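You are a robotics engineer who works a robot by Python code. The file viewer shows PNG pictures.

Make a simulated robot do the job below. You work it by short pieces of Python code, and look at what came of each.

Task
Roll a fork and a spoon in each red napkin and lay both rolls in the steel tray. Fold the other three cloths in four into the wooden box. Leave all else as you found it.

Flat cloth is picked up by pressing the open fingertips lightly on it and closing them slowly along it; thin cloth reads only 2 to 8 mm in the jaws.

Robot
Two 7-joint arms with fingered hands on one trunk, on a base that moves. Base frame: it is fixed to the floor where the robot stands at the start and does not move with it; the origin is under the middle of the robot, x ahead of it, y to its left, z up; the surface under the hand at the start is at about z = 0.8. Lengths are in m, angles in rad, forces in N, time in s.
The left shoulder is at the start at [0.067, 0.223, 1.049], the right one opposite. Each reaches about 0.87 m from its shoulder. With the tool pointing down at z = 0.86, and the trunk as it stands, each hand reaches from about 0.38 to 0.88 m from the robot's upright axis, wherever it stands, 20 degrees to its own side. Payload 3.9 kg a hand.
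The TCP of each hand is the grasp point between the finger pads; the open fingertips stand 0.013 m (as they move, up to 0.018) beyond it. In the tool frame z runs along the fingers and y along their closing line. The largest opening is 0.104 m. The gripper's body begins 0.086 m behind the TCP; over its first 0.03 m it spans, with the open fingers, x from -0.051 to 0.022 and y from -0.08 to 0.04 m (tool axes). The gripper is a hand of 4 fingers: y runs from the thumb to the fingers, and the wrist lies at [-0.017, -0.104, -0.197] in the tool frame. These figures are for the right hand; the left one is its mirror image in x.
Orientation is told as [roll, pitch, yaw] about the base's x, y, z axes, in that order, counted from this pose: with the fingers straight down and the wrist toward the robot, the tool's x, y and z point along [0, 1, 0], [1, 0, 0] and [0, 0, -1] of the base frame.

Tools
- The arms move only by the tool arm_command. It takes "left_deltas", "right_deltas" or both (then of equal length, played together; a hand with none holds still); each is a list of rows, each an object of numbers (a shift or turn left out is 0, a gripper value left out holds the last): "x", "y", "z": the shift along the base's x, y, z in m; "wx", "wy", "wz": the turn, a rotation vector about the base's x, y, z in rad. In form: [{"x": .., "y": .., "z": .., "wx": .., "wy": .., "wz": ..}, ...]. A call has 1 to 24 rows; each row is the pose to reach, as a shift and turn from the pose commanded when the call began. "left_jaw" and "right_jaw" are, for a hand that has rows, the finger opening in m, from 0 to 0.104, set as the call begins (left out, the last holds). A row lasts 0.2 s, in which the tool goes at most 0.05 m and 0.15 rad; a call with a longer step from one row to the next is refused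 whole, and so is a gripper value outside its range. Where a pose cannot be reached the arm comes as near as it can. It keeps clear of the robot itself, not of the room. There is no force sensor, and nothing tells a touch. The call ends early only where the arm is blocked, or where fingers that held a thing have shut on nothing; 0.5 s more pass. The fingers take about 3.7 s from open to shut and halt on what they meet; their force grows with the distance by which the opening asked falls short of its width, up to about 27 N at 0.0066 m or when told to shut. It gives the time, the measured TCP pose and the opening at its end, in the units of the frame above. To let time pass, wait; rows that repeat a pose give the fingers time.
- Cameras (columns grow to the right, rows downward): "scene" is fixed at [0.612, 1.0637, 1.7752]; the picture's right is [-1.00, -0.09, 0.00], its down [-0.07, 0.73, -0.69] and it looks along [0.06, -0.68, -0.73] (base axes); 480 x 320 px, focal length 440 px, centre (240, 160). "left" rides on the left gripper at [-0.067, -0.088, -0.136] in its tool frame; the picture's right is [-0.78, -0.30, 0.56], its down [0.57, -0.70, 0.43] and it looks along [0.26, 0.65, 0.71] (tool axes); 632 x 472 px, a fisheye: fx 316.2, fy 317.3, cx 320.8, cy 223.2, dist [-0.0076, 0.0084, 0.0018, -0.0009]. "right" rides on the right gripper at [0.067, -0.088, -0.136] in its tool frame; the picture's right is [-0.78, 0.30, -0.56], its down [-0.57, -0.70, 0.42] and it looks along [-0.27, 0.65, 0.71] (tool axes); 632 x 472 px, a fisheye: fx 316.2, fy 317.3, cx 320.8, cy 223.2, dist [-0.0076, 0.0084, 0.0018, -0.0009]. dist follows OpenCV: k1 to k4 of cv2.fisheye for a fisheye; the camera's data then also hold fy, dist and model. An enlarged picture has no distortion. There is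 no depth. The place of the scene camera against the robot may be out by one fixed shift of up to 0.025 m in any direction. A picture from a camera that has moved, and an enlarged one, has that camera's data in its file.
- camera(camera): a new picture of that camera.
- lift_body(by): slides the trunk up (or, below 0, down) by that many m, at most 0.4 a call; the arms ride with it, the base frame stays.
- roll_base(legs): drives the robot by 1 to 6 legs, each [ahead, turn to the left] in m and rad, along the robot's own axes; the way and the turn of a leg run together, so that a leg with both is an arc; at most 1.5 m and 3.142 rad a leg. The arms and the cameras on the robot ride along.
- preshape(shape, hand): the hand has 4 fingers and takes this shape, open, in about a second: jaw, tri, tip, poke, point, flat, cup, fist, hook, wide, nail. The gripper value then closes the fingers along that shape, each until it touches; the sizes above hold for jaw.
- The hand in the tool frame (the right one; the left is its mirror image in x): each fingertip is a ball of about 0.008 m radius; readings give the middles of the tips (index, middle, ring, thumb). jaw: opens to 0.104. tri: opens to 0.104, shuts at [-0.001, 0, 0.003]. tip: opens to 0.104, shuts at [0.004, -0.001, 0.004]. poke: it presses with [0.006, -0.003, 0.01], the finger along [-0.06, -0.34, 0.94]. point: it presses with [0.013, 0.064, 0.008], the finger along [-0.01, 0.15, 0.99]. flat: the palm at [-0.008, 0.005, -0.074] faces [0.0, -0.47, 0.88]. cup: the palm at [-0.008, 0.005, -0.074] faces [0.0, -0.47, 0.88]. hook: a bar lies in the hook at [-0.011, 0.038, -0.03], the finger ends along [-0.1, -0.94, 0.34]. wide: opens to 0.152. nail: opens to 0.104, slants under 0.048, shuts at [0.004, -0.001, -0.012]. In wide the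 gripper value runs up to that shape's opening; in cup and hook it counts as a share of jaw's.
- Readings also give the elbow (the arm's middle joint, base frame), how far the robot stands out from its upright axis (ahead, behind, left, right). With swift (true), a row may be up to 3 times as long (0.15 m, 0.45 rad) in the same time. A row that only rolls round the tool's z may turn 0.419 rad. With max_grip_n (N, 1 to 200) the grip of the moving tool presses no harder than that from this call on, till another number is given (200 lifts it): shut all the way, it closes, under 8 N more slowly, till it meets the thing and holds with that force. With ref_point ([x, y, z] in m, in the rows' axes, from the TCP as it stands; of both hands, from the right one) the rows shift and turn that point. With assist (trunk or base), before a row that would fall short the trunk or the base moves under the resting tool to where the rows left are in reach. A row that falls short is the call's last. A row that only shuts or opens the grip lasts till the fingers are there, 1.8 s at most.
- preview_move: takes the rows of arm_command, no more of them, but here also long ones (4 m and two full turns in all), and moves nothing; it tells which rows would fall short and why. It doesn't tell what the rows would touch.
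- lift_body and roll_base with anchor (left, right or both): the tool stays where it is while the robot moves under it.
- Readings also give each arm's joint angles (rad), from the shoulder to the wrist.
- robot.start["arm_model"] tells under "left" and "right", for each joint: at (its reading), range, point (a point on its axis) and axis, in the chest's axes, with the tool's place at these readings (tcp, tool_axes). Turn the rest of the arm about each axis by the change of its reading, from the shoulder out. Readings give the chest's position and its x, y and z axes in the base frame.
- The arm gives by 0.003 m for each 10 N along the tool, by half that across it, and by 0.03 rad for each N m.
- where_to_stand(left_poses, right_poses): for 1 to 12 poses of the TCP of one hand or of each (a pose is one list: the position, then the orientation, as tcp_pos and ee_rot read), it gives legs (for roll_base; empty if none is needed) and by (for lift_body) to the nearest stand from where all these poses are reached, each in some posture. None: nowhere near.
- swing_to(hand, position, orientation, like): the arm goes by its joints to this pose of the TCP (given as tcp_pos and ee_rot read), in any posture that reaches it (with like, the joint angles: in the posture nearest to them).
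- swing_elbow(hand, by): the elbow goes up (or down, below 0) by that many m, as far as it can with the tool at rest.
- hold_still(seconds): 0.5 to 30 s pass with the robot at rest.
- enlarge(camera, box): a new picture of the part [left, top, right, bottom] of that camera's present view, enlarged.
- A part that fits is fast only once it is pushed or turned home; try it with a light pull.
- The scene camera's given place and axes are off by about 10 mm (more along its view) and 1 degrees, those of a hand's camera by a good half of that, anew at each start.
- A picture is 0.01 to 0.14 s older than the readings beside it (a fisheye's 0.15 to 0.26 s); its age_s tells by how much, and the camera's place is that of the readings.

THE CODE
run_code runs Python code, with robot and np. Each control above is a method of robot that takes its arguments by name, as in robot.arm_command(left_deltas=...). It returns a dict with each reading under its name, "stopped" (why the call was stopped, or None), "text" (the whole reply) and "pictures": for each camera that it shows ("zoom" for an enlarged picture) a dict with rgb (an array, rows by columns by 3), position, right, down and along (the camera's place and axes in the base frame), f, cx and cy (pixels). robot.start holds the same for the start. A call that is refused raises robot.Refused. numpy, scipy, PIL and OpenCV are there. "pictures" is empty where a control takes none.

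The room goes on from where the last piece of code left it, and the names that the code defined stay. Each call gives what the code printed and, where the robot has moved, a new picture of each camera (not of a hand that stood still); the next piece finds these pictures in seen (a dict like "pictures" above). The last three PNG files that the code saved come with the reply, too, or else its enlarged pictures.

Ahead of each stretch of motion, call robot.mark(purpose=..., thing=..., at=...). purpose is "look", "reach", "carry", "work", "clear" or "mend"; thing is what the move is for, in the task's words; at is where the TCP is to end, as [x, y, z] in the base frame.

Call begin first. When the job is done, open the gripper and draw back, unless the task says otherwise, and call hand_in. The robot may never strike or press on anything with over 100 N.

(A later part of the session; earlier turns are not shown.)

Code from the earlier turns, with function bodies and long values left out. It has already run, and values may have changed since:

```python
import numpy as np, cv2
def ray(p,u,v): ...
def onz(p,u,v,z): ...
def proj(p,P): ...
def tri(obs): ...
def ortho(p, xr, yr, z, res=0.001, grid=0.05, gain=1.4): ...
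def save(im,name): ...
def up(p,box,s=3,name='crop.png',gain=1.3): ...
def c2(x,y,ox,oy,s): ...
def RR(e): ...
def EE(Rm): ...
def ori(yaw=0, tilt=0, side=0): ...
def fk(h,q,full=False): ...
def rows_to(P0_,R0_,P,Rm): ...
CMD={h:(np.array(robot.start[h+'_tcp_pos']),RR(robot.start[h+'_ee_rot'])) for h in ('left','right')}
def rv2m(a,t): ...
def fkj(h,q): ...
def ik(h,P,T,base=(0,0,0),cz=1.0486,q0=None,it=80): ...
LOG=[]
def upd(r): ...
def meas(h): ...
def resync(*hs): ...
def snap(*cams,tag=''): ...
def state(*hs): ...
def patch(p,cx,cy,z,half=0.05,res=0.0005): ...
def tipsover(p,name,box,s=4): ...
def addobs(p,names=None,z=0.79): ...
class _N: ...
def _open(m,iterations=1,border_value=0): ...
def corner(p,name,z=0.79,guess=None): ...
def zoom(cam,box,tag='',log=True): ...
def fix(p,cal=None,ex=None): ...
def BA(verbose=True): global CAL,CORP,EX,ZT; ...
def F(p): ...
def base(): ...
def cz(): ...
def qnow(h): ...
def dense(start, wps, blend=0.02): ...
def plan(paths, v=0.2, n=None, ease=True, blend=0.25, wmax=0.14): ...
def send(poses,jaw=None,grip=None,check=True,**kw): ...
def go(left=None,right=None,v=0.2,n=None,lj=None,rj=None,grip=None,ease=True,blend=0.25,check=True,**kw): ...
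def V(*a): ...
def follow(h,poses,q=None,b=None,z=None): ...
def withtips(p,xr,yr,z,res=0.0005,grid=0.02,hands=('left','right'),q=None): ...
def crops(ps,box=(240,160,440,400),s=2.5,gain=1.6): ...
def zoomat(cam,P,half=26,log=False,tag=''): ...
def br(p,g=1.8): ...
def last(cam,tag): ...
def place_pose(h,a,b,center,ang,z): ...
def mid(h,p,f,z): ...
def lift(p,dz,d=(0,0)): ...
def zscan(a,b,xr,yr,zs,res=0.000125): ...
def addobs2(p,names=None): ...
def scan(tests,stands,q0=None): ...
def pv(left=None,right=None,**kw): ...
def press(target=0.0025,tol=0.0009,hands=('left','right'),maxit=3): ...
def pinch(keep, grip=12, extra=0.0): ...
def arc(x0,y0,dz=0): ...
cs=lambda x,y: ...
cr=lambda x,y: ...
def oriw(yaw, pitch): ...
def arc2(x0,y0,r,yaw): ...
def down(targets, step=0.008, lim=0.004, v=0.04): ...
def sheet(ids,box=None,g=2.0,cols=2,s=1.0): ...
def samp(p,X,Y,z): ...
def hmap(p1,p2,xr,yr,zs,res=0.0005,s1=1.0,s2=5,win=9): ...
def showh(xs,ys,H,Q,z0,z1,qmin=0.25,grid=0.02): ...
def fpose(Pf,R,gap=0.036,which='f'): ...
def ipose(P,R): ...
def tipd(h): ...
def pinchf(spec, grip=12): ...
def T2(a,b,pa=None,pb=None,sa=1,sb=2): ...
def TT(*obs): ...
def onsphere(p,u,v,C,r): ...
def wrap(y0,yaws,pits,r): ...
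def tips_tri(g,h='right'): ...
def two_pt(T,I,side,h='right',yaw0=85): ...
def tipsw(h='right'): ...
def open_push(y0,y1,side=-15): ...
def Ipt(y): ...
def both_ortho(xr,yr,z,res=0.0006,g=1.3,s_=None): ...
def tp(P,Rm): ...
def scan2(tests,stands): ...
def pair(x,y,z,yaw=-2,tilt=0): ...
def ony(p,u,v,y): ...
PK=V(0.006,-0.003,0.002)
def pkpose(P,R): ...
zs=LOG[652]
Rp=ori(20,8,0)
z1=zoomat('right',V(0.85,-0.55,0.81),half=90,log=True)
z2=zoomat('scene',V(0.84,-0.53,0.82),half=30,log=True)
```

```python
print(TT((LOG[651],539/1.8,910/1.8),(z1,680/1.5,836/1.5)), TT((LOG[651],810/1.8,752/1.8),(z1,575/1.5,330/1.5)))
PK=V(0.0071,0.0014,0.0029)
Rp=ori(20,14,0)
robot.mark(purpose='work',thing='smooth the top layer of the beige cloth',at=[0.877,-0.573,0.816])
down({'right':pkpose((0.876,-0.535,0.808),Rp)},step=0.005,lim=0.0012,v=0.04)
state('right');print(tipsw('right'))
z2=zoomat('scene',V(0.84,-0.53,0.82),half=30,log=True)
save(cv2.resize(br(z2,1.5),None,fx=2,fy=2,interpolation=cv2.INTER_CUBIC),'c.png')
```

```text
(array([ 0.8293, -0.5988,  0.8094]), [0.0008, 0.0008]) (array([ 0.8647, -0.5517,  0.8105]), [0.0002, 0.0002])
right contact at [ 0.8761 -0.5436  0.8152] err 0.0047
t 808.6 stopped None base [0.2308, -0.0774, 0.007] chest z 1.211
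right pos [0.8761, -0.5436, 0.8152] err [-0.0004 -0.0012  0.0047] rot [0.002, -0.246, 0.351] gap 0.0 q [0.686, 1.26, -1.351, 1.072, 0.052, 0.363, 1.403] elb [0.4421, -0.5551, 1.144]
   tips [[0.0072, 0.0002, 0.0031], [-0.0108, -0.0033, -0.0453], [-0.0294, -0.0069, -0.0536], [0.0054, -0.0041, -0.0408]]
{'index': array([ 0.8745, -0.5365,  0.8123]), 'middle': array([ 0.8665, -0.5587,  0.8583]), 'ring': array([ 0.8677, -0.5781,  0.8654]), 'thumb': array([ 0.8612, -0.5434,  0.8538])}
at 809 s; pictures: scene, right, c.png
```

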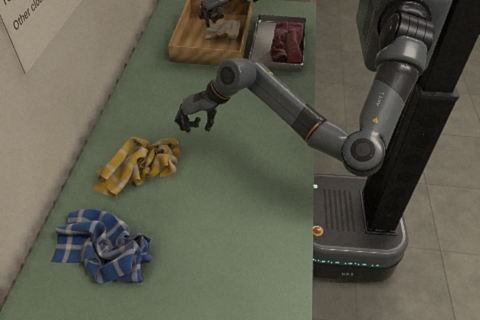

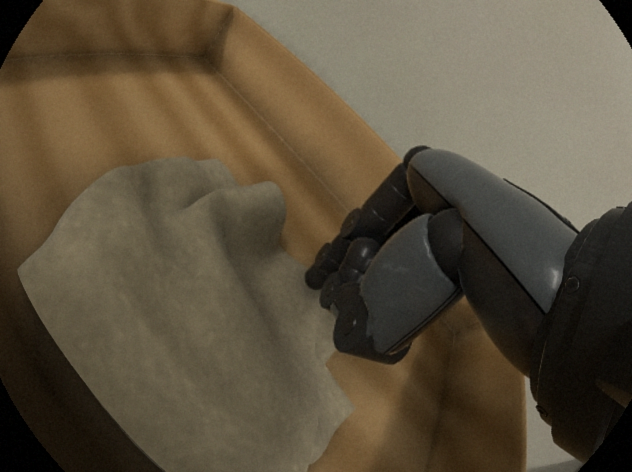

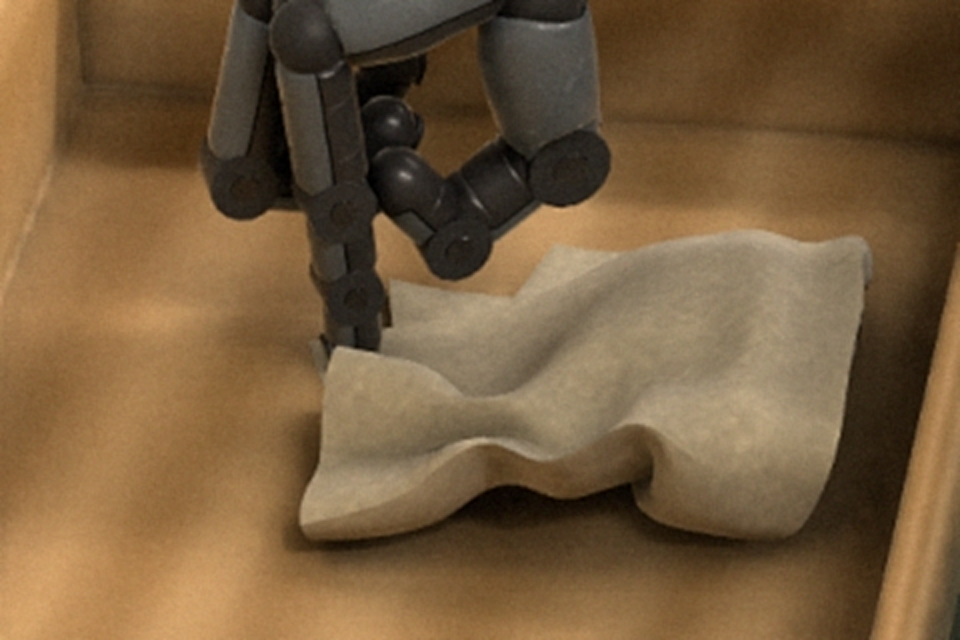

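```python
P,R=CMD['right']
go(right=[(P+V(0.001,-0.004,0.0028),R),(P+V(0.004,-0.029,0.0028),R)],v=0.04)
state('right');print(tipsw('right'))
z1=zoomat('right',V(0.84,-0.54,0.81),half=130,log=True)
save(cv2.resize(br(z1,1.7),None,fx=1.5,fy=1.5,interpolation=cv2.INTER_CUBIC),'a.png')
save(br({'rgb':withtips(z1,(0.74,0.92),(-0.63,-0.43),0.807,res=0.00025,hands=('right',),q=fix(z1))},1.2),'b.png')
z2=zoomat('scene',V(0.84,-0.53,0.82),half=30,log=True)
save(cv2.resize(br(z2,1.5),None,fx=2,fy=2,interpolation=cv2.INTER_CUBIC),'c.png')
```

```text
t 809.9 stopped None base [0.2308, -0.0774, 0.007] chest z 1.2107
right pos [0.8797, -0.5721, 0.8155] err [-0.0008 -0.0007  0.0022] rot [0.004, -0.244, 0.351] gap 0.0 q [0.71, 1.225, -1.384, 0.93, 0.066, 0.466, 1.403] elb [0.4499, -0.5488, 1.1389]
   tips [[0.0072, 0.0002, 0.0031], [-0.0108, -0.0033, -0.0453], [-0.0294, -0.0069, -0.0536], [0.0054, -0.0041, -0.0408]]
{'index': array([ 0.8781, -0.565 ,  0.8126]), 'middle': array([ 0.8702, -0.5873,  0.8586]), 'ring': array([ 0.8715, -0.6067,  0.8657]), 'thumb': array([ 0.8649, -0.5719,  0.8541])}
at 810 s; pictures: scene, right, a.png, b.png, c.png
```

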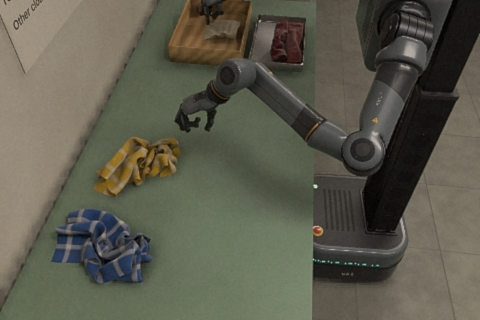

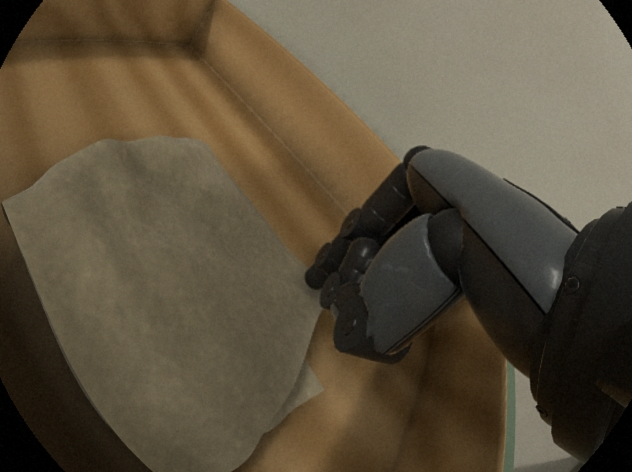

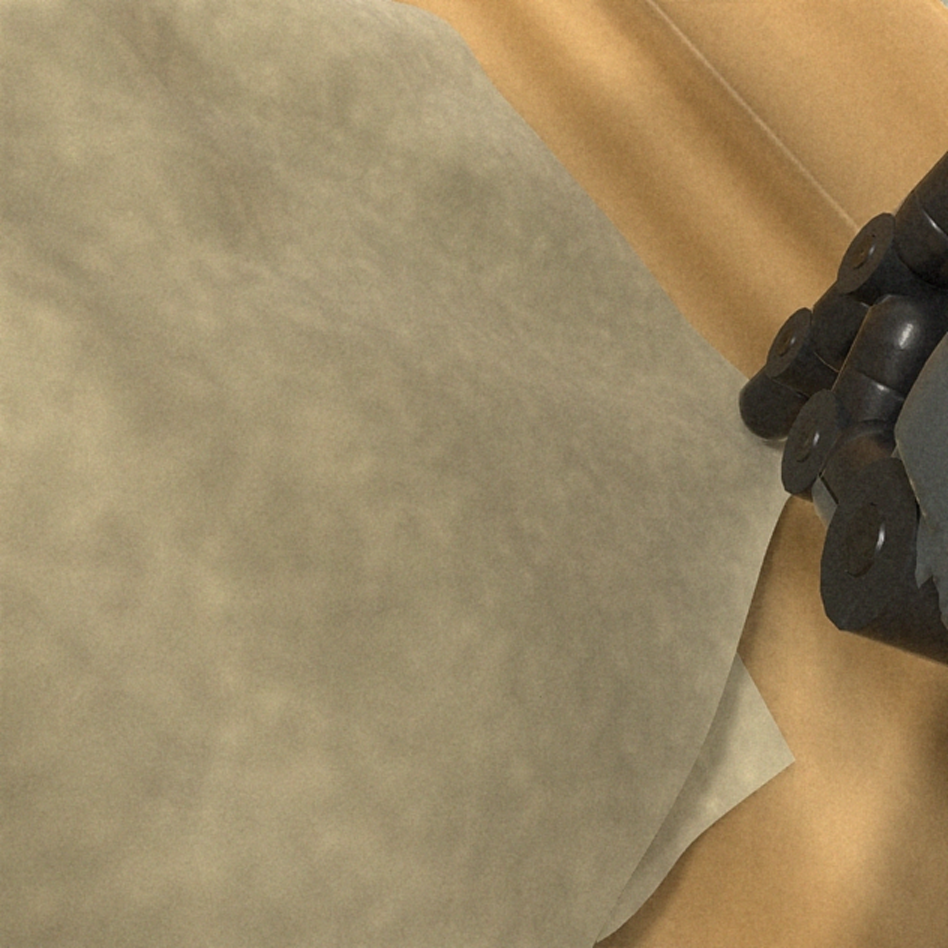

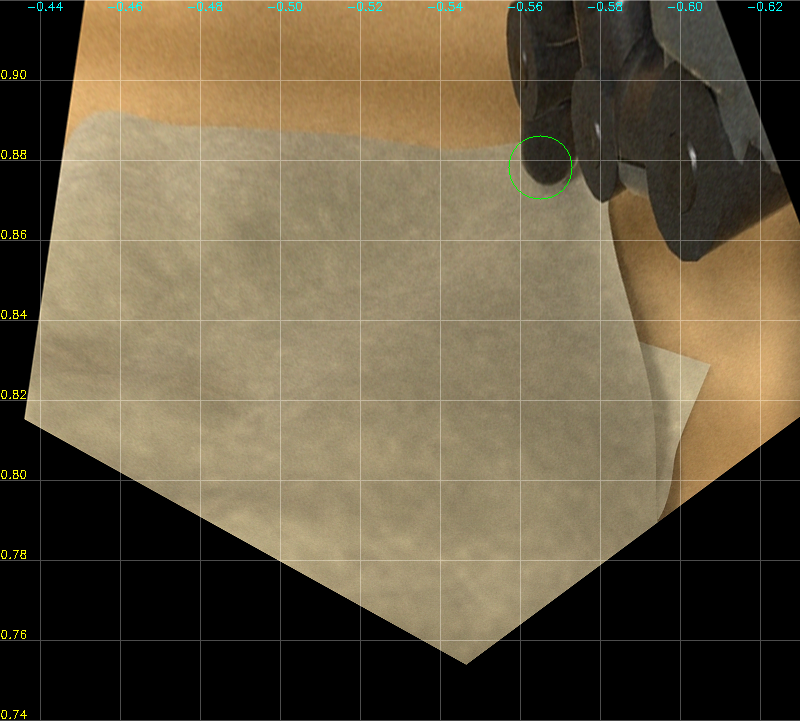

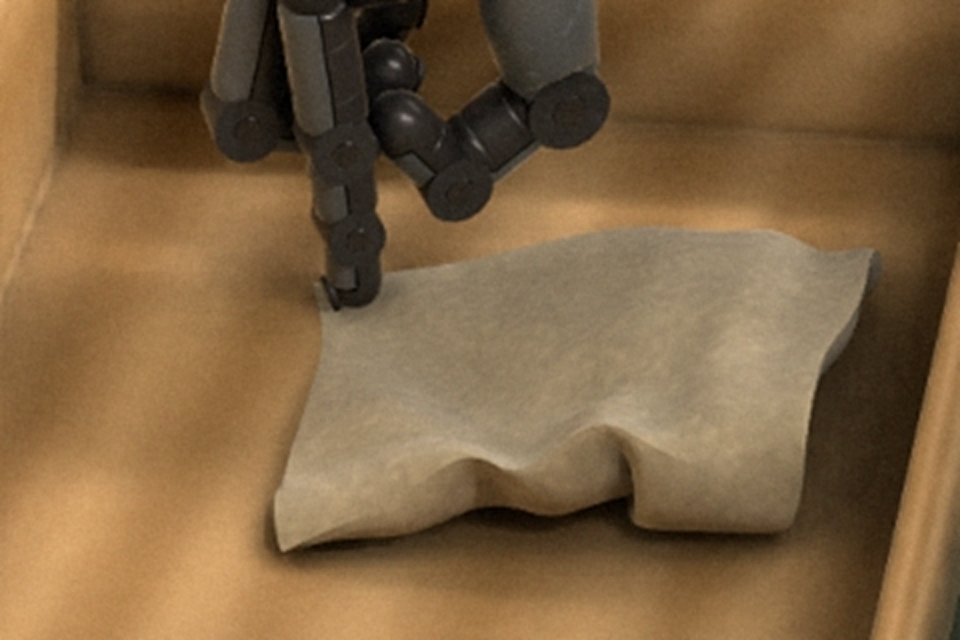

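```python
PK=V(0.0072,0.0002,0.0031)
robot.mark(purpose='work',thing='smooth the second layer of the beige cloth',at=[0.823,-0.605,0.814])
go(right=[pkpose((0.876,-0.57,0.830),Rp),pkpose((0.835,-0.598,0.838),Rp),pkpose((0.8225,-0.598,0.824),Rp)],v=0.1)
down({'right':pkpose((0.8225,-0.5975,0.8102),Rp)},step=0.007,lim=0.0015,v=0.04)
state('right');print(tipsw('right'))
z1=zoomat('right',V(0.82,-0.58,0.81),half=110,log=True)
save(cv2.resize(br(z1,1.7),None,fx=1.5,fy=1.5,interpolation=cv2.INTER_CUBIC),'a.png')
save(br({'rgb':withtips(z1,(0.74,0.92),(-0.65,-0.47),0.807,res=0.00025,hands=('right',),q=fix(z1))},1.2),'b.png')
```

```text
right contact at [ 0.8238 -0.605   0.8153] err 0.0021
t 812.7 stopped None base [0.2308, -0.0774, 0.007] chest z 1.2107
right pos [0.8238, -0.605, 0.8153] err [-0.0003 -0.0004  0.0021] rot [0.004, -0.244, 0.351] gap 0.0 q [0.532, 1.368, -1.258, 1.091, 0.133, 0.473, 1.29] elb [0.405, -0.5729, 1.1539]
   tips [[0.0072, 0.0002, 0.0031], [-0.0108, -0.0033, -0.0453], [-0.0294, -0.0069, -0.0536], [0.0054, -0.0041, -0.0408]]
{'index': array([ 0.8222, -0.5979,  0.8124]), 'middle': array([ 0.8143, -0.6202,  0.8584]), 'ring': array([ 0.8156, -0.6396,  0.8655]), 'thumb': array([ 0.809 , -0.6048,  0.8539])}
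at 813 s; pictures: scene, right, a.png, b.png
```

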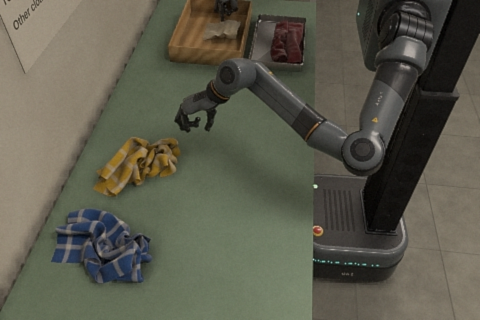

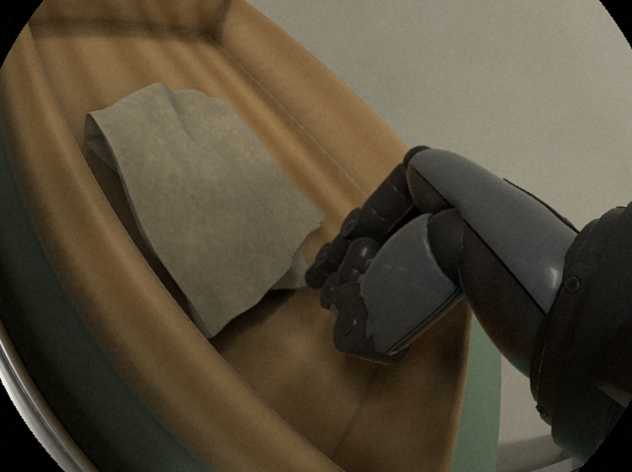

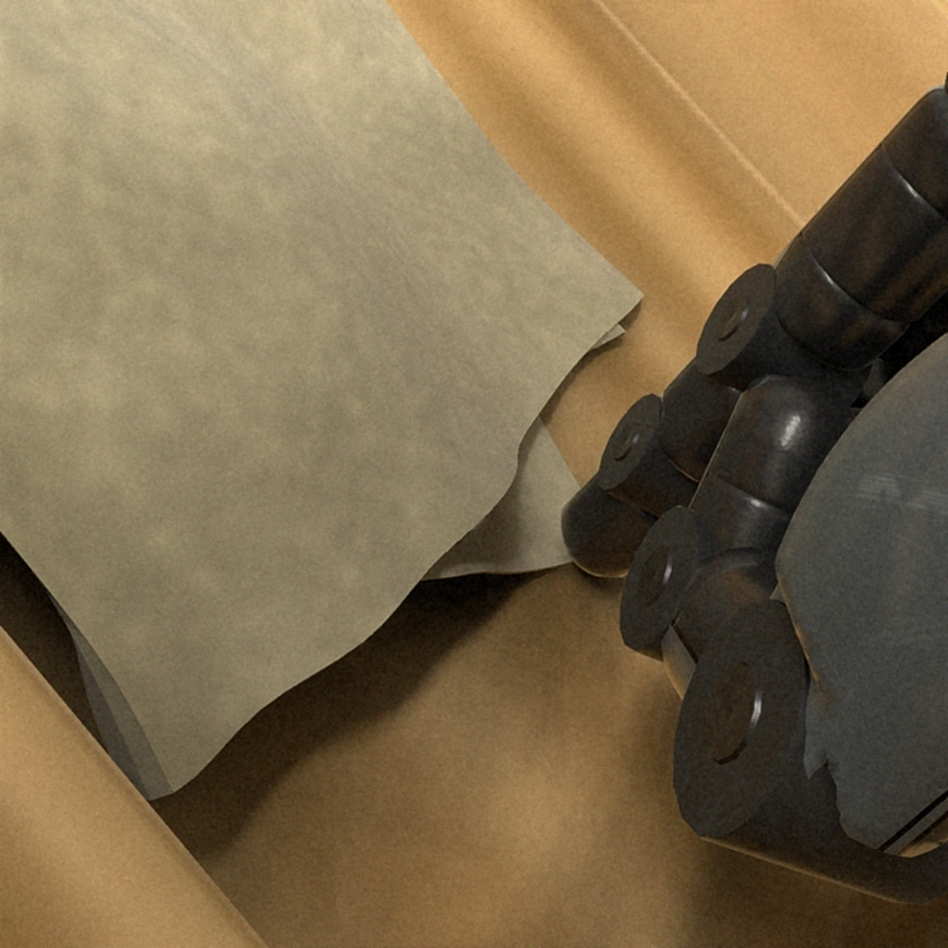

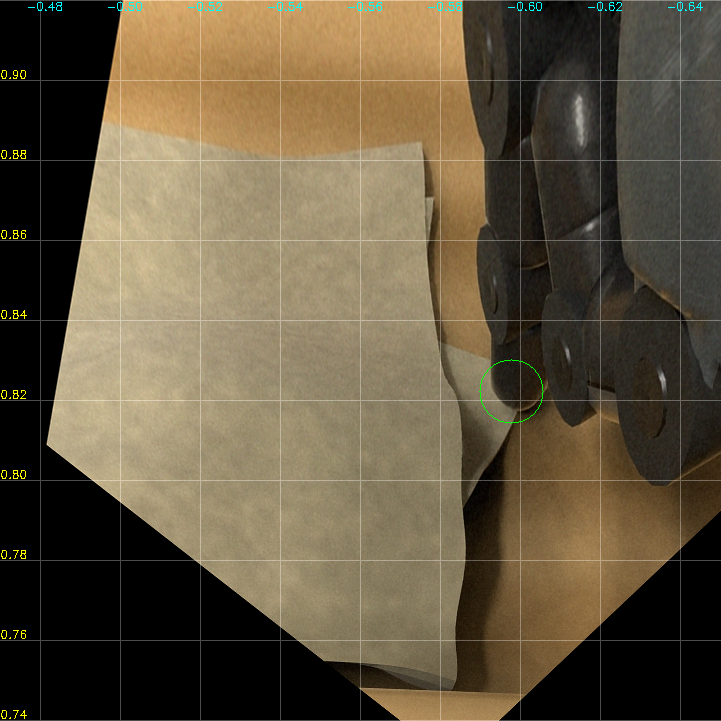

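```python
P,R=CMD['right']
go(right=[(P+V(0.042,0.007,0),R)],v=0.05)
state('right');print(tipsw('right'))
z1=zoomat('right',V(0.83,-0.56,0.81),half=140,log=True)
save(cv2.resize(br(z1,1.7),None,fx=1.5,fy=1.5,interpolation=cv2.INTER_CUBIC),'a.png')
save(br({'rgb':withtips(z1,(0.74,0.92),(-0.63,-0.43),0.807,res=0.00025,hands=('right',),q=fix(z1))},1.2),'b.png')
z2=zoomat('scene',V(0.84,-0.53,0.82),half=30,log=True)
save(cv2.resize(br(z2,1.5),None,fx=2,fy=2,interpolation=cv2.INTER_CUBIC),'c.png')
```

```text
t 814.4 stopped None base [0.2308, -0.0774, 0.007] chest z 1.2107
right pos [0.8654, -0.5984, 0.8153] err [-0.0007 -0.0008  0.0021] rot [0.004, -0.244, 0.351] gap 0.0 q [0.681, 1.237, -1.372, 0.881, 0.086, 0.532, 1.375] elb [0.4441, -0.5518, 1.1378]
   tips [[0.0072, 0.0002, 0.0031], [-0.0108, -0.0033, -0.0453], [-0.0294, -0.0069, -0.0536], [0.0054, -0.0041, -0.0408]]
{'index': array([ 0.8638, -0.5913,  0.8124]), 'middle': array([ 0.8559, -0.6136,  0.8584]), 'ring': array([ 0.8572, -0.633 ,  0.8655]), 'thumb': array([ 0.8506, -0.5982,  0.8539])}
at 814 s; pictures: scene, right, a.png, b.png, c.png
```

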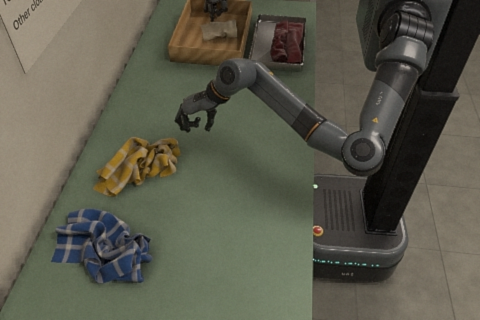

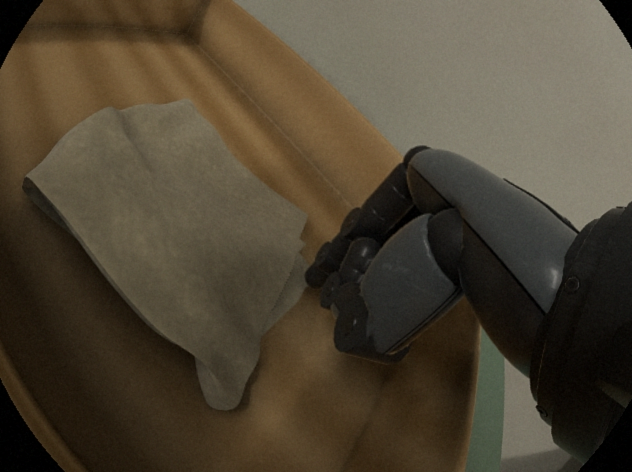

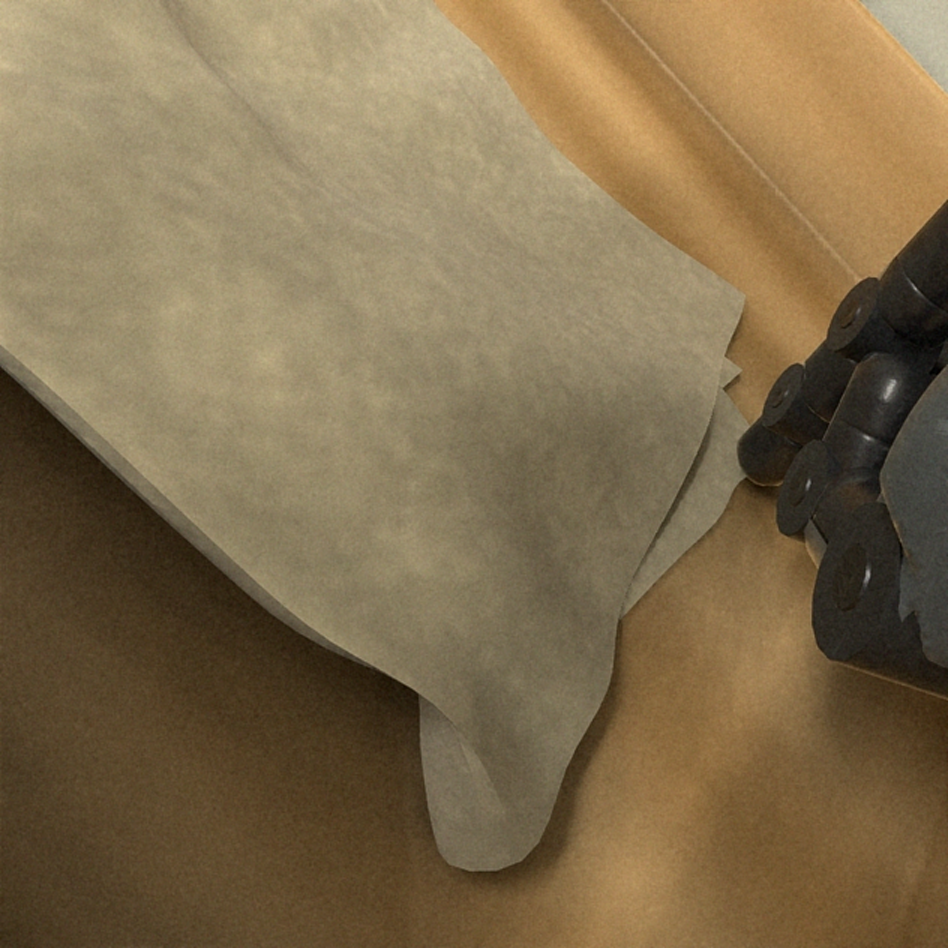

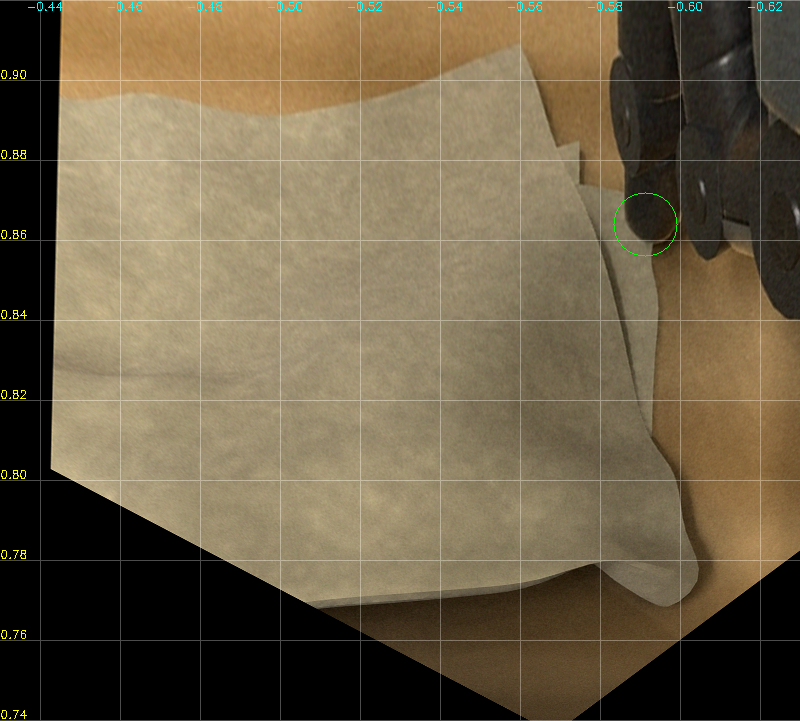

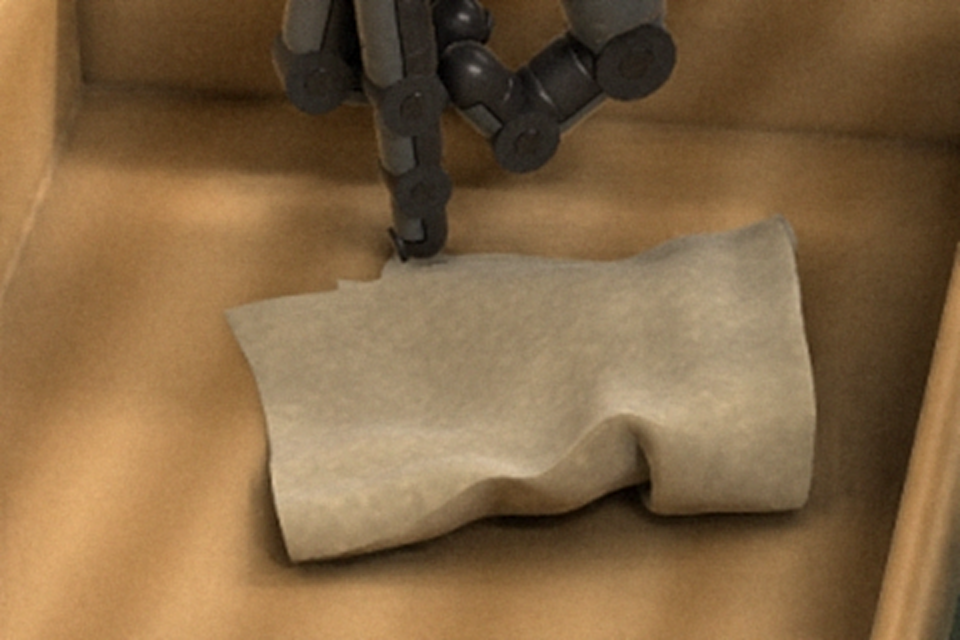

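```python
robot.mark(purpose='work',thing='square the top corner of the beige cloth',at=[0.887,-0.578,0.814])
go(right=[pkpose((0.865,-0.591,0.828),Rp),pkpose((0.893,-0.558,0.830),Rp),pkpose((0.897,-0.553,0.818),Rp)],v=0.1)
go(right=[pkpose((0.897,-0.553,0.8105),Rp)],v=0.04,ease=False)
state('right')
go(right=[pkpose((0.885,-0.572,0.8108),Rp)],v=0.04)
state('right')
robot.mark(purpose='clear',thing='beige cloth',at=[0.87,-0.55,0.93])
go(right=[pkpose((0.885,-0.572,0.835),Rp),(V(0.885,-0.54,0.93),ori(15,14,0))],v=0.15)
z1=zoomat('right',V(0.83,-0.53,0.81),half=110,log=True)
save(cv2.resize(br(z1,1.7),None,fx=1.5,fy=1.5,interpolation=cv2.INTER_CUBIC),'a.png')
save(br({'rgb':ortho(fix(z1),(0.73,0.93),(-0.63,-0.41),0.81,res=0.0003,grid=0.02)},1.2),'b.png')
z2=zoomat('scene',V(0.84,-0.53,0.82),half=30,log=True)
save(cv2.resize(br(z2,1.5),None,fx=2,fy=2,interpolation=cv2.INTER_CUBIC),'c.png')
```

```text
t 816.6 stopped None base [0.2308, -0.0774, 0.007] chest z 1.2109
right pos [0.8979, -0.5609, 0.8153] err [-0.0007 -0.0008  0.0018] rot [0.004, -0.244, 0.351] gap 0.0 q [0.759, 1.168, -1.415, 0.862, 0.045, 0.471, 1.44] elb [0.4651, -0.539, 1.134]
   tips [[0.0072, 0.0002, 0.0031], [-0.0108, -0.0033, -0.0453], [-0.0294, -0.0069, -0.0536], [0.0054, -0.0041, -0.0408]]
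t 817.8 stopped None base [0.2308, -0.0774, 0.007] chest z 1.2108
right pos [0.8861, -0.579, 0.8153] err [-0.0005  0.0001  0.0015] rot [0.004, -0.242, 0.351] gap 0.0 q [0.73, 1.19, -1.4, 0.85, 0.058, 0.51, 1.417] elb [0.4579, -0.5429, 1.1341]
   tips [[0.0072, 0.0002, 0.0031], [-0.0108, -0.0033, -0.0453], [-0.0294, -0.0069, -0.0536], [0.0054, -0.0041, -0.0408]]
at 820 s; pictures: scene, right, a.png, b.png, c.png
```

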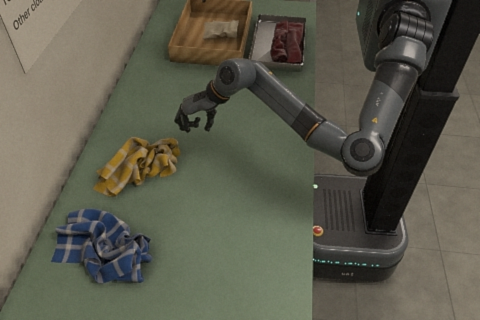

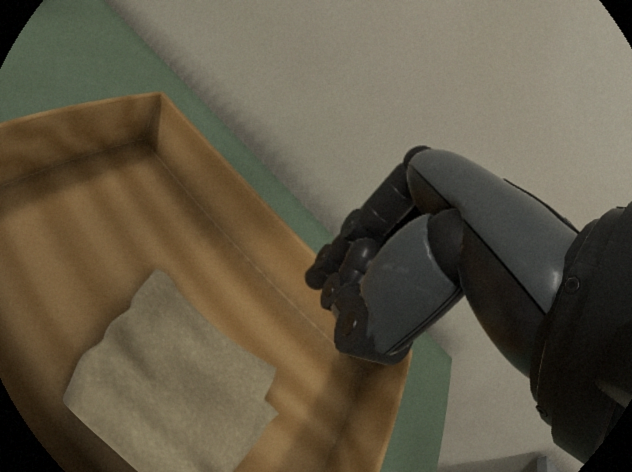

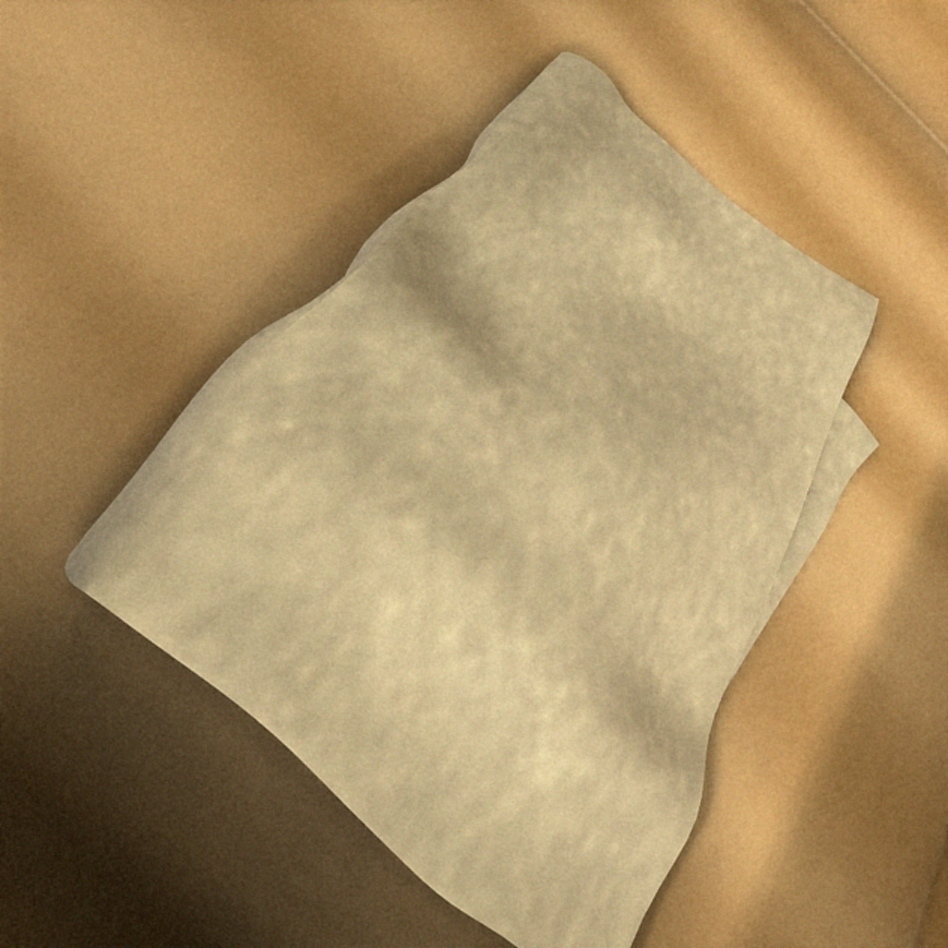

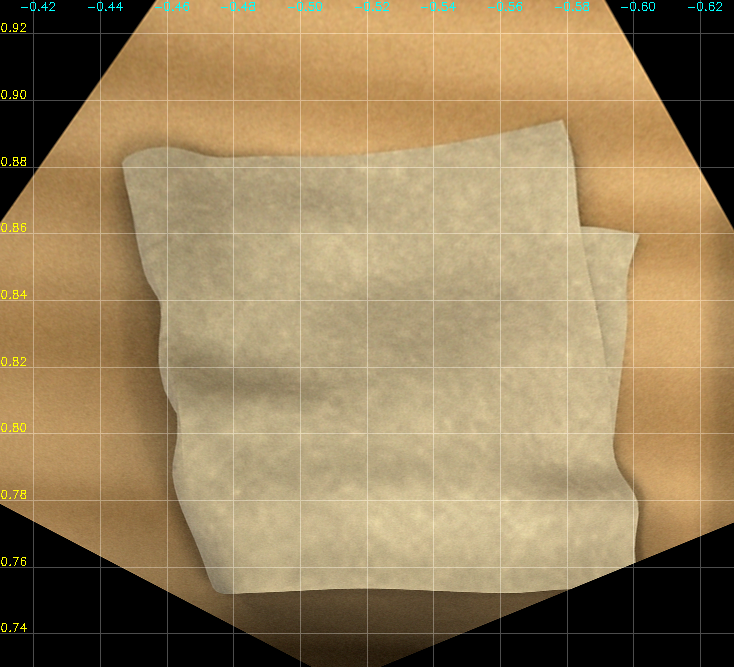

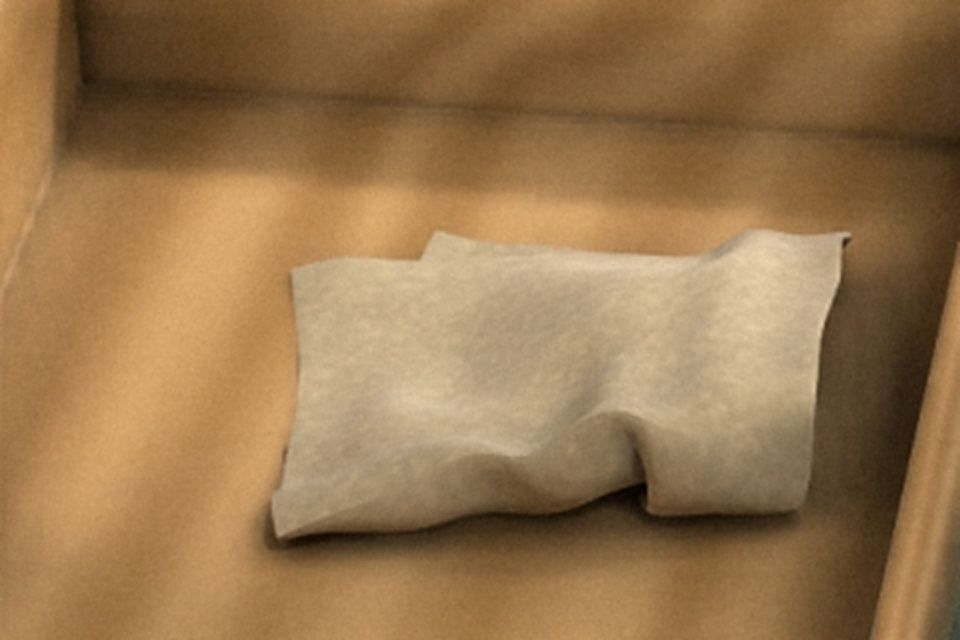

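```python
zs=zoomat('scene',V(0.98,0.22,0.81),half=52,log=True,tag='yellow')
save(cv2.resize(br(zs,1.4),None,fx=2.6,fy=2.6,interpolation=cv2.INTER_CUBIC),'a.png')
zl=zoom('left',[255,140,425,310],tag='yellow')
save(cv2.resize(br(zl,1.6),None,fx=1.6,fy=1.6,interpolation=cv2.INTER_CUBIC),'b.png')
save(ortho(fix(zs),(0.82,1.14),(0.08,0.38),0.803,res=0.00035,grid=0.02),'c.png')
print(zs['id'],zl['id'])
```

```text
664 665
at 820 s; pictures: a.png, b.png, c.png
```

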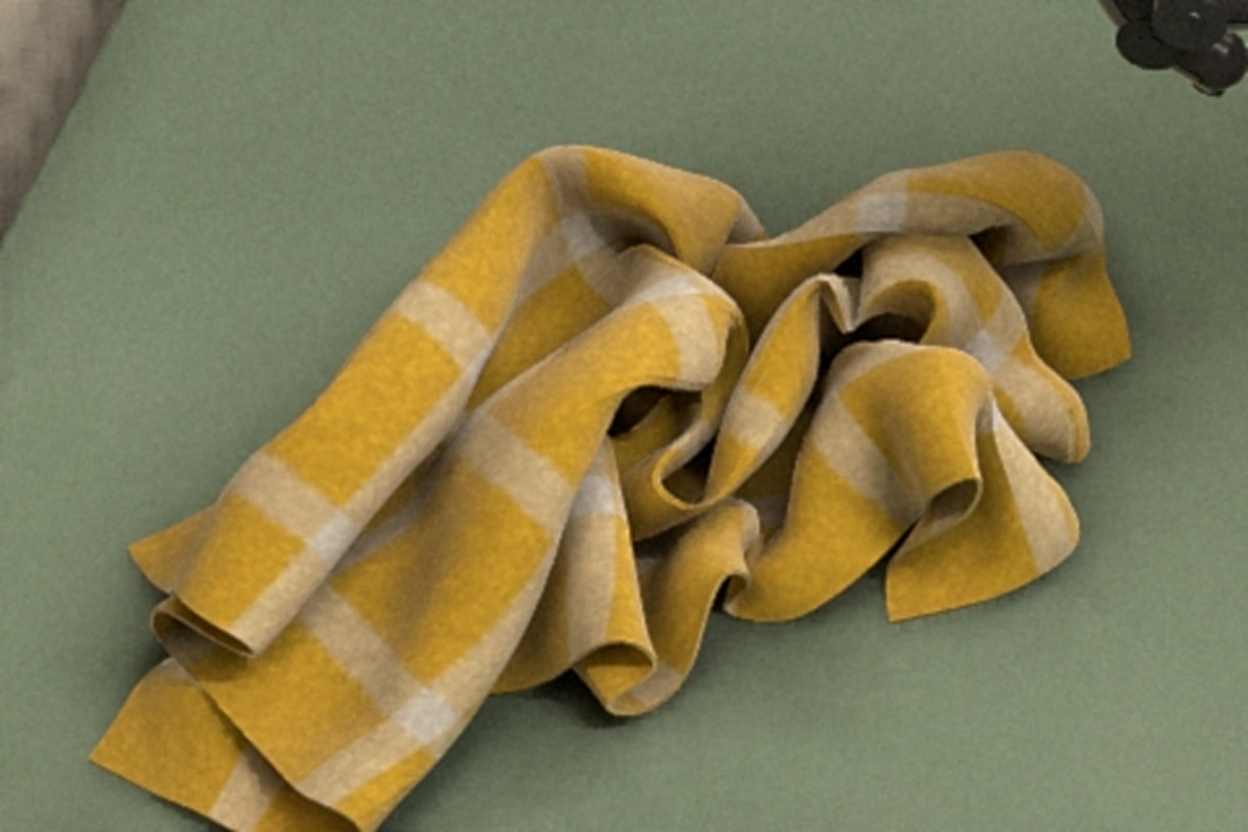

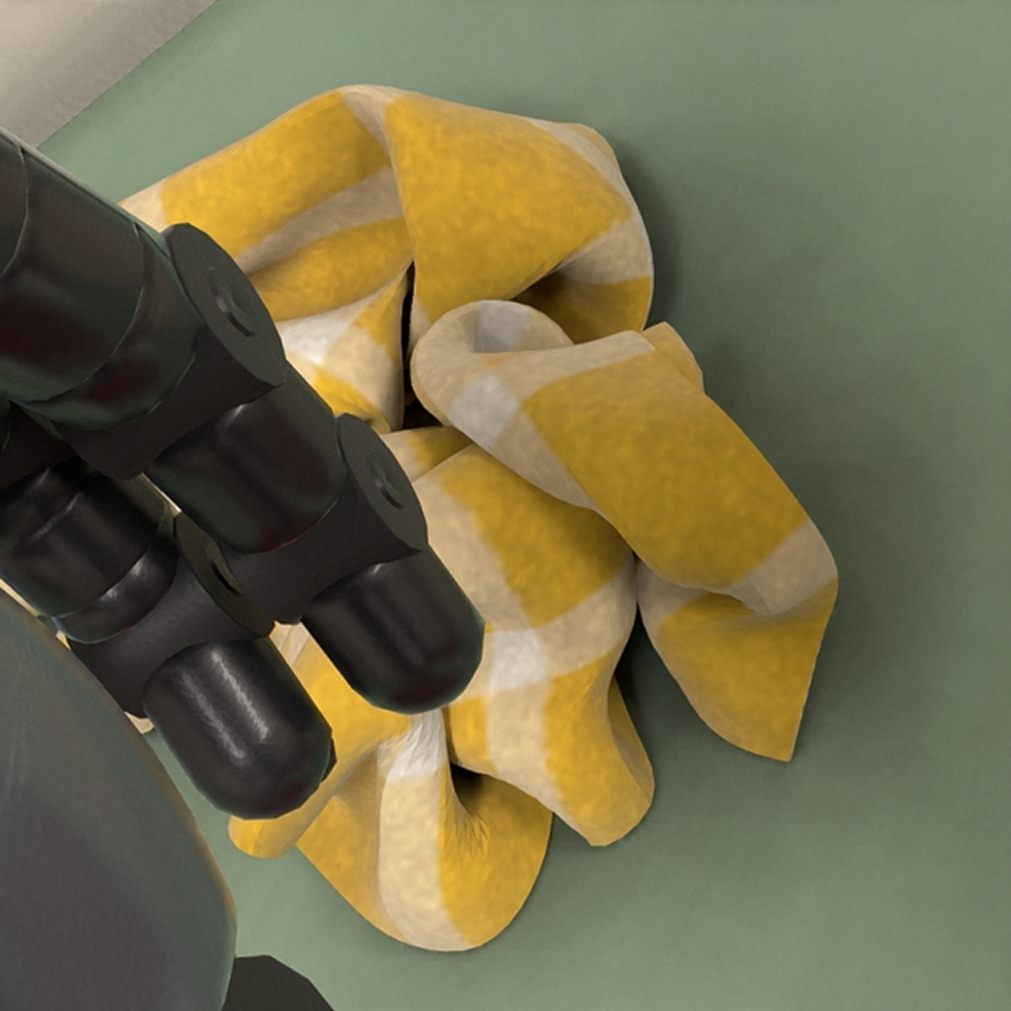

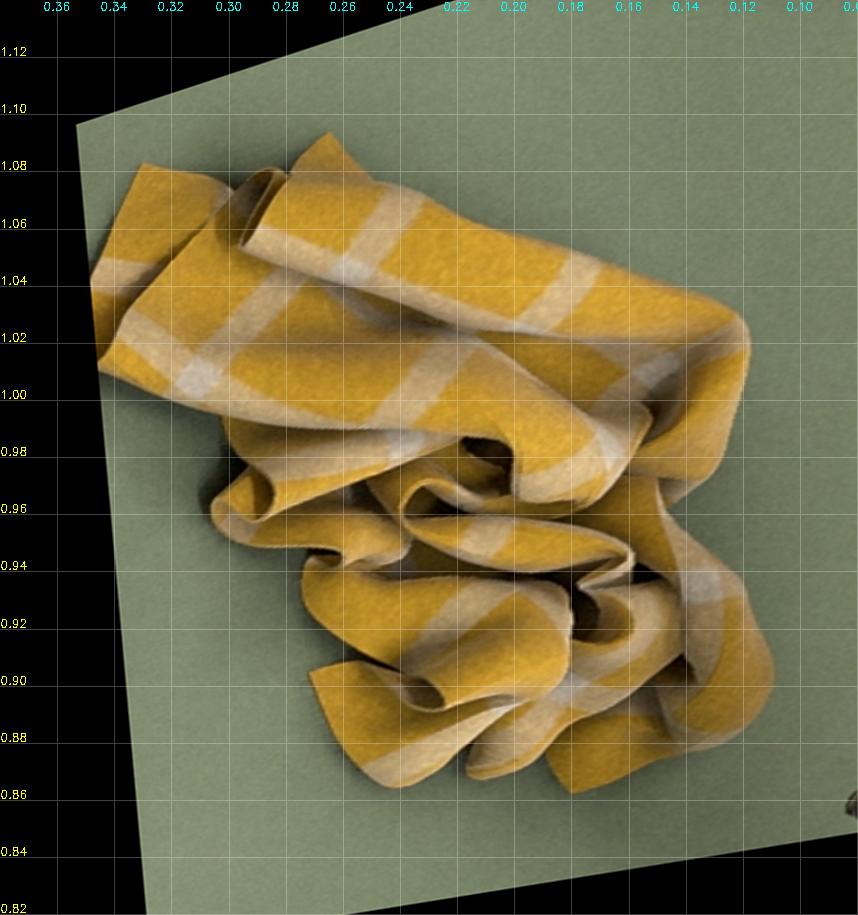

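```python
last=None
for p in LOG[:330]:
    t=p.get('tag')
    if t and t!=last:
        print(p['id'],t,p['cam'],np.round(p['tcp'][0],3) if 'tcp' in p else '',end=' | ')
    if t: last=t
```

```text
0 start left [0.418 0.438 0.943] | 3 lifted left [0.418 0.439 1.042] | 5 stand1 left [0.395 0.559 1.043] | 8 z scene  | 11 cutlery2 scene  | 14 hover sp1 right [0.658 0.091 0.91 ] | 15 pre sp left [0.636 0.462 0.834] | 17 down sp left [0.641 0.461 0.812] | 19 closed sp left [0.642 0.462 0.814] | 21 re sp left [0.69  0.47  0.839] | 23 down sp left [0.705 0.477 0.817] | 25 closed sp left [0.705 0.477 0.818] | 27 lift sp left [0.705 0.477 0.848] | 29 nail left [0.695 0.474 0.84 ] | 31 nail down left [0.697 0.478 0.807] | 33 lift sp2 left [0.698 0.478 0.838] | 35 held scene  | 36 set sp left [0.68  0.246 0.811] | 38 pre f1 left [0.715 0.53  0.881] | 41 down f1 right [0.8   0.284 0.805] | 42 lift f1 right [0.8   0.284 0.835] | 45 B spoon scene  | 46 A spoon scene  | 47 over B right [ 0.687 -0.068  0.836] | 50 lift f2 right [ 0.687 -0.067  0.854] | 55 over A left [0.687 0.294 0.839] | 57 A set left [0.72  0.385 0.876] | 58 pre flapA left [0.741 0.398 0.836] | 60 press flapA left [0.74  0.396 0.81 ] | 62 closed flapA left [0.727 0.396 0.81 ] | 64 apex flapA left [0.708 0.398 0.843] | 66 mid flapA left [0.646 0.401 0.837] | 68 laid flapA left [0.617 0.401 0.819] | 70 after flapA left [0.6   0.415 0.865] | 72 pre push left [0.505 0.414 0.84 ] | 74 pushed left [0.505 0.414 0.841] | 76 pre nearA left [0.518 0.408 0.838] | 78 press nearA left [0.524 0.411 0.81 ] | 80 closed nearA left [0.538 0.41  0.811] | 82 lift nearA left [0.556 0.408 0.846] | 84 press nearA2 right [0.505 0.169 0.812] | 85 closed nearA2 right [0.528 0.179 0.813] | 87 lift nearA2 left [0.598 0.405 0.878] | 89 apex nearA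 left [0.645 0.402 0.908] | 91 over nearA left [0.719 0.395 0.823] | 93 after overA left [0.7   0.44  0.895] | 95 boxes scene  | 96 pre rollA left [0.621 0.52  0.901] | 98 down rollA left [0.621 0.52  0.901] | 100 grip rollA left [0.621 0.52  0.901] | 104 lift rollA left [0.621 0.52  0.901] | 106 over tray left [0.689 0.06  0.89 ] | 108 lay rollA left [0.69  0.059 0.89 ] | 110 rolled A right [ 0.624 -0.437  0.825] | 111 after A right [ 0.62 -0.42  0.9 ] | 112 A2 right [ 0.651 -0.359  0.915] | 113 pre flapB left [0.726 0.046 0.837] | 115 closed flapB left [0.716 0.045 0.811] | 117 re flapB left [0.716 0.046 0.817] | 118 closed flapB2 left [0.718 0.043 0.811] | 120 apex flapB left [0.712 0.049 0.843] | 122 mid flapB left [0.645 0.051 0.836] | 125 after flapB left [0.6   0.08  0.865] | 127 pre nearB left [0.529 0.062 0.836] | 129 closed nearB left [0.53  0.042 0.811] | 131 apex nearB left [0.644 0.022 0.899] | 133 over nearB left [0.715 0.017 0.826] | 135 released B left [0.711 0.018 0.85 ] | 137 B wrapped left [0.679 0.019 0.9  ] | 139 pre fixA left [ 0.634 -0.322  0.875] | 141 grip fixA left [ 0.629 -0.319  0.816] | 143 re fixA left [ 0.63  -0.321  0.815] | 145 lift fixA left [ 0.622 -0.319  0.842] | 147 hang fixA left [ 0.585 -0.316  0.885] | 149 set fixA left [ 0.636 -0.322  0.848] | 151 after fixA left [ 0.61 -0.3   0.9 ] | 153 ctx2 left [ 0.61 -0.3   0.9 ] | 156 A_L left [ 0.61 -0.3   0.9 ] | 157 A_R right [ 0.61  -0.569  0.9  ] | 158 B scene  | 159 A_Lend left [ 0.61 -0.3   0.9 ] | 160 A_Rend right [ 0.61  -0.569  0.9  ] | 161 A_Lend_fromR right [ 0.61  -0.569  0.9  ] | 162 A mid left [ 0.61 -0.3   0.9 ] | 164 pre regrip A right [ 0.601 -0.428  0.84 ] | 166 regrip A right [ 0.602 -0.427  0.817] | 167 lift A2 right [ 0.602 -0.42   0.91 ] | 171 carry A2 left [0.492 0.435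 0.93 ] | 174 hang A2 scene  | 177 laid A2 left [0.64 0.58 0.92] | 180 A2 released left [0.66 0.49 0.9 ] | 183 A2 left [0.66 0.49 0.9 ] | 185 tip right [0.67  0.188 0.9  ] | 187 Rend right [0.67  0.188 0.9  ] | 188 Lend left [0.66 0.49 0.9 ] | 189 pre tail A2 left [0.652 0.416 0.842] | 191 tail out A2 left [0.711 0.422 0.821] | 193 bowl right [0.729 0.197 0.824] | 194 tip left [0.711 0.422 0.821] | 196 over bowl right [0.704 0.146 0.84 ] | 197 bowl pressed left [0.713 0.422 0.821] | 199 unhook left [0.693 0.48  0.821] | 203 unhook2 left [0.693 0.521 0.821] | 205 corner right [0.705 0.147 0.821] | 207 spoon out1 left [0.693 0.522 0.82 ] | 209 pre corner A2 left [0.694 0.522 0.821] | 212 tail out A3 left [0.767 0.508 0.813] | 214 forkneck right [0.776 0.272 0.821] | 216 gather right [0.776 0.272 0.821] | 217 over tines left [0.715 0.46  0.842] | 218 fork out1 left [0.692 0.564 0.813] | 220 forkhead left [0.692 0.564 0.813] | 222 over tines2 left [0.711 0.492 0.828] | 223 creep left [0.711 0.492 0.828] | 227 fork pinned left [0.715 0.465 0.816] | 230 fork pinned2 left [0.726 0.435 0.816] | 233 tips left [0.726 0.435 0.816] | 235 fork pinned3 left [0.737 0.409 0.818] | 238 off fork1 left [0.738 0.41  0.82 ] | 241 pinch Rcorner left [0.738 0.411 0.819] | 245 off fork2 left [0.738 0.408 0.82 ] | 248 off fork3 left [0.738 0.408 0.819] | 252 fork out2 left [0.698 0.53  0.819] | 255 fork parked left [0.679 0.699 0.866] | 258 TL right [0.823 0.066 0.899] | 261 hang A left [0.7   0.579 0.93 ] | 265 hangA right [0.74  0.299 1.159] | 268 hang A turned left [0.68 0.5  0.92] | 272 TLair left [0.68 0.5  0.92] | 274 TL approach left [0.711 0.324 0.928] | 275 TLair2 left [0.711 0.324 0.928] | 277 TL pinched left [0.711 0.284 0.919] | 279 swap A left [0.69  0.45  1.191] | 282 hang TL left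 [0.69 0.45 1.19] | 286 TRair right [0.69  0.289 0.96 ] | 290 b right [0.69  0.289 0.96 ] | 293 FL approach right [0.613 0.361 1.002] | 296 FL pinched right [0.617 0.402 0.997] | 299 open A left [0.62  0.491 1.13 ] | 302 laying A left [0.57  0.485 0.845] | 305 A spread left [0.6  0.56 0.9 ] | 308 spoon scene  | 309 fork scene  | 310 pre nail2 left [0.68  0.576 0.833] | 312 lift cut2 left [0.675 0.596 0.838] | 316 fork over A left [0.672 0.38  0.842] | 319 pre flapA2 left [0.728 0.452 0.84 ] | 322 closed flapA2 left [0.726 0.439 0.81 ] | 324 apex flapA2 left [0.72  0.442 0.845] | 326 mid flapA2 left [0.655 0.444 0.839] | 329 after flapA2 left [0.58  0.49  0.865] |
at 820 s; pictures: none, as the robot has not moved
```

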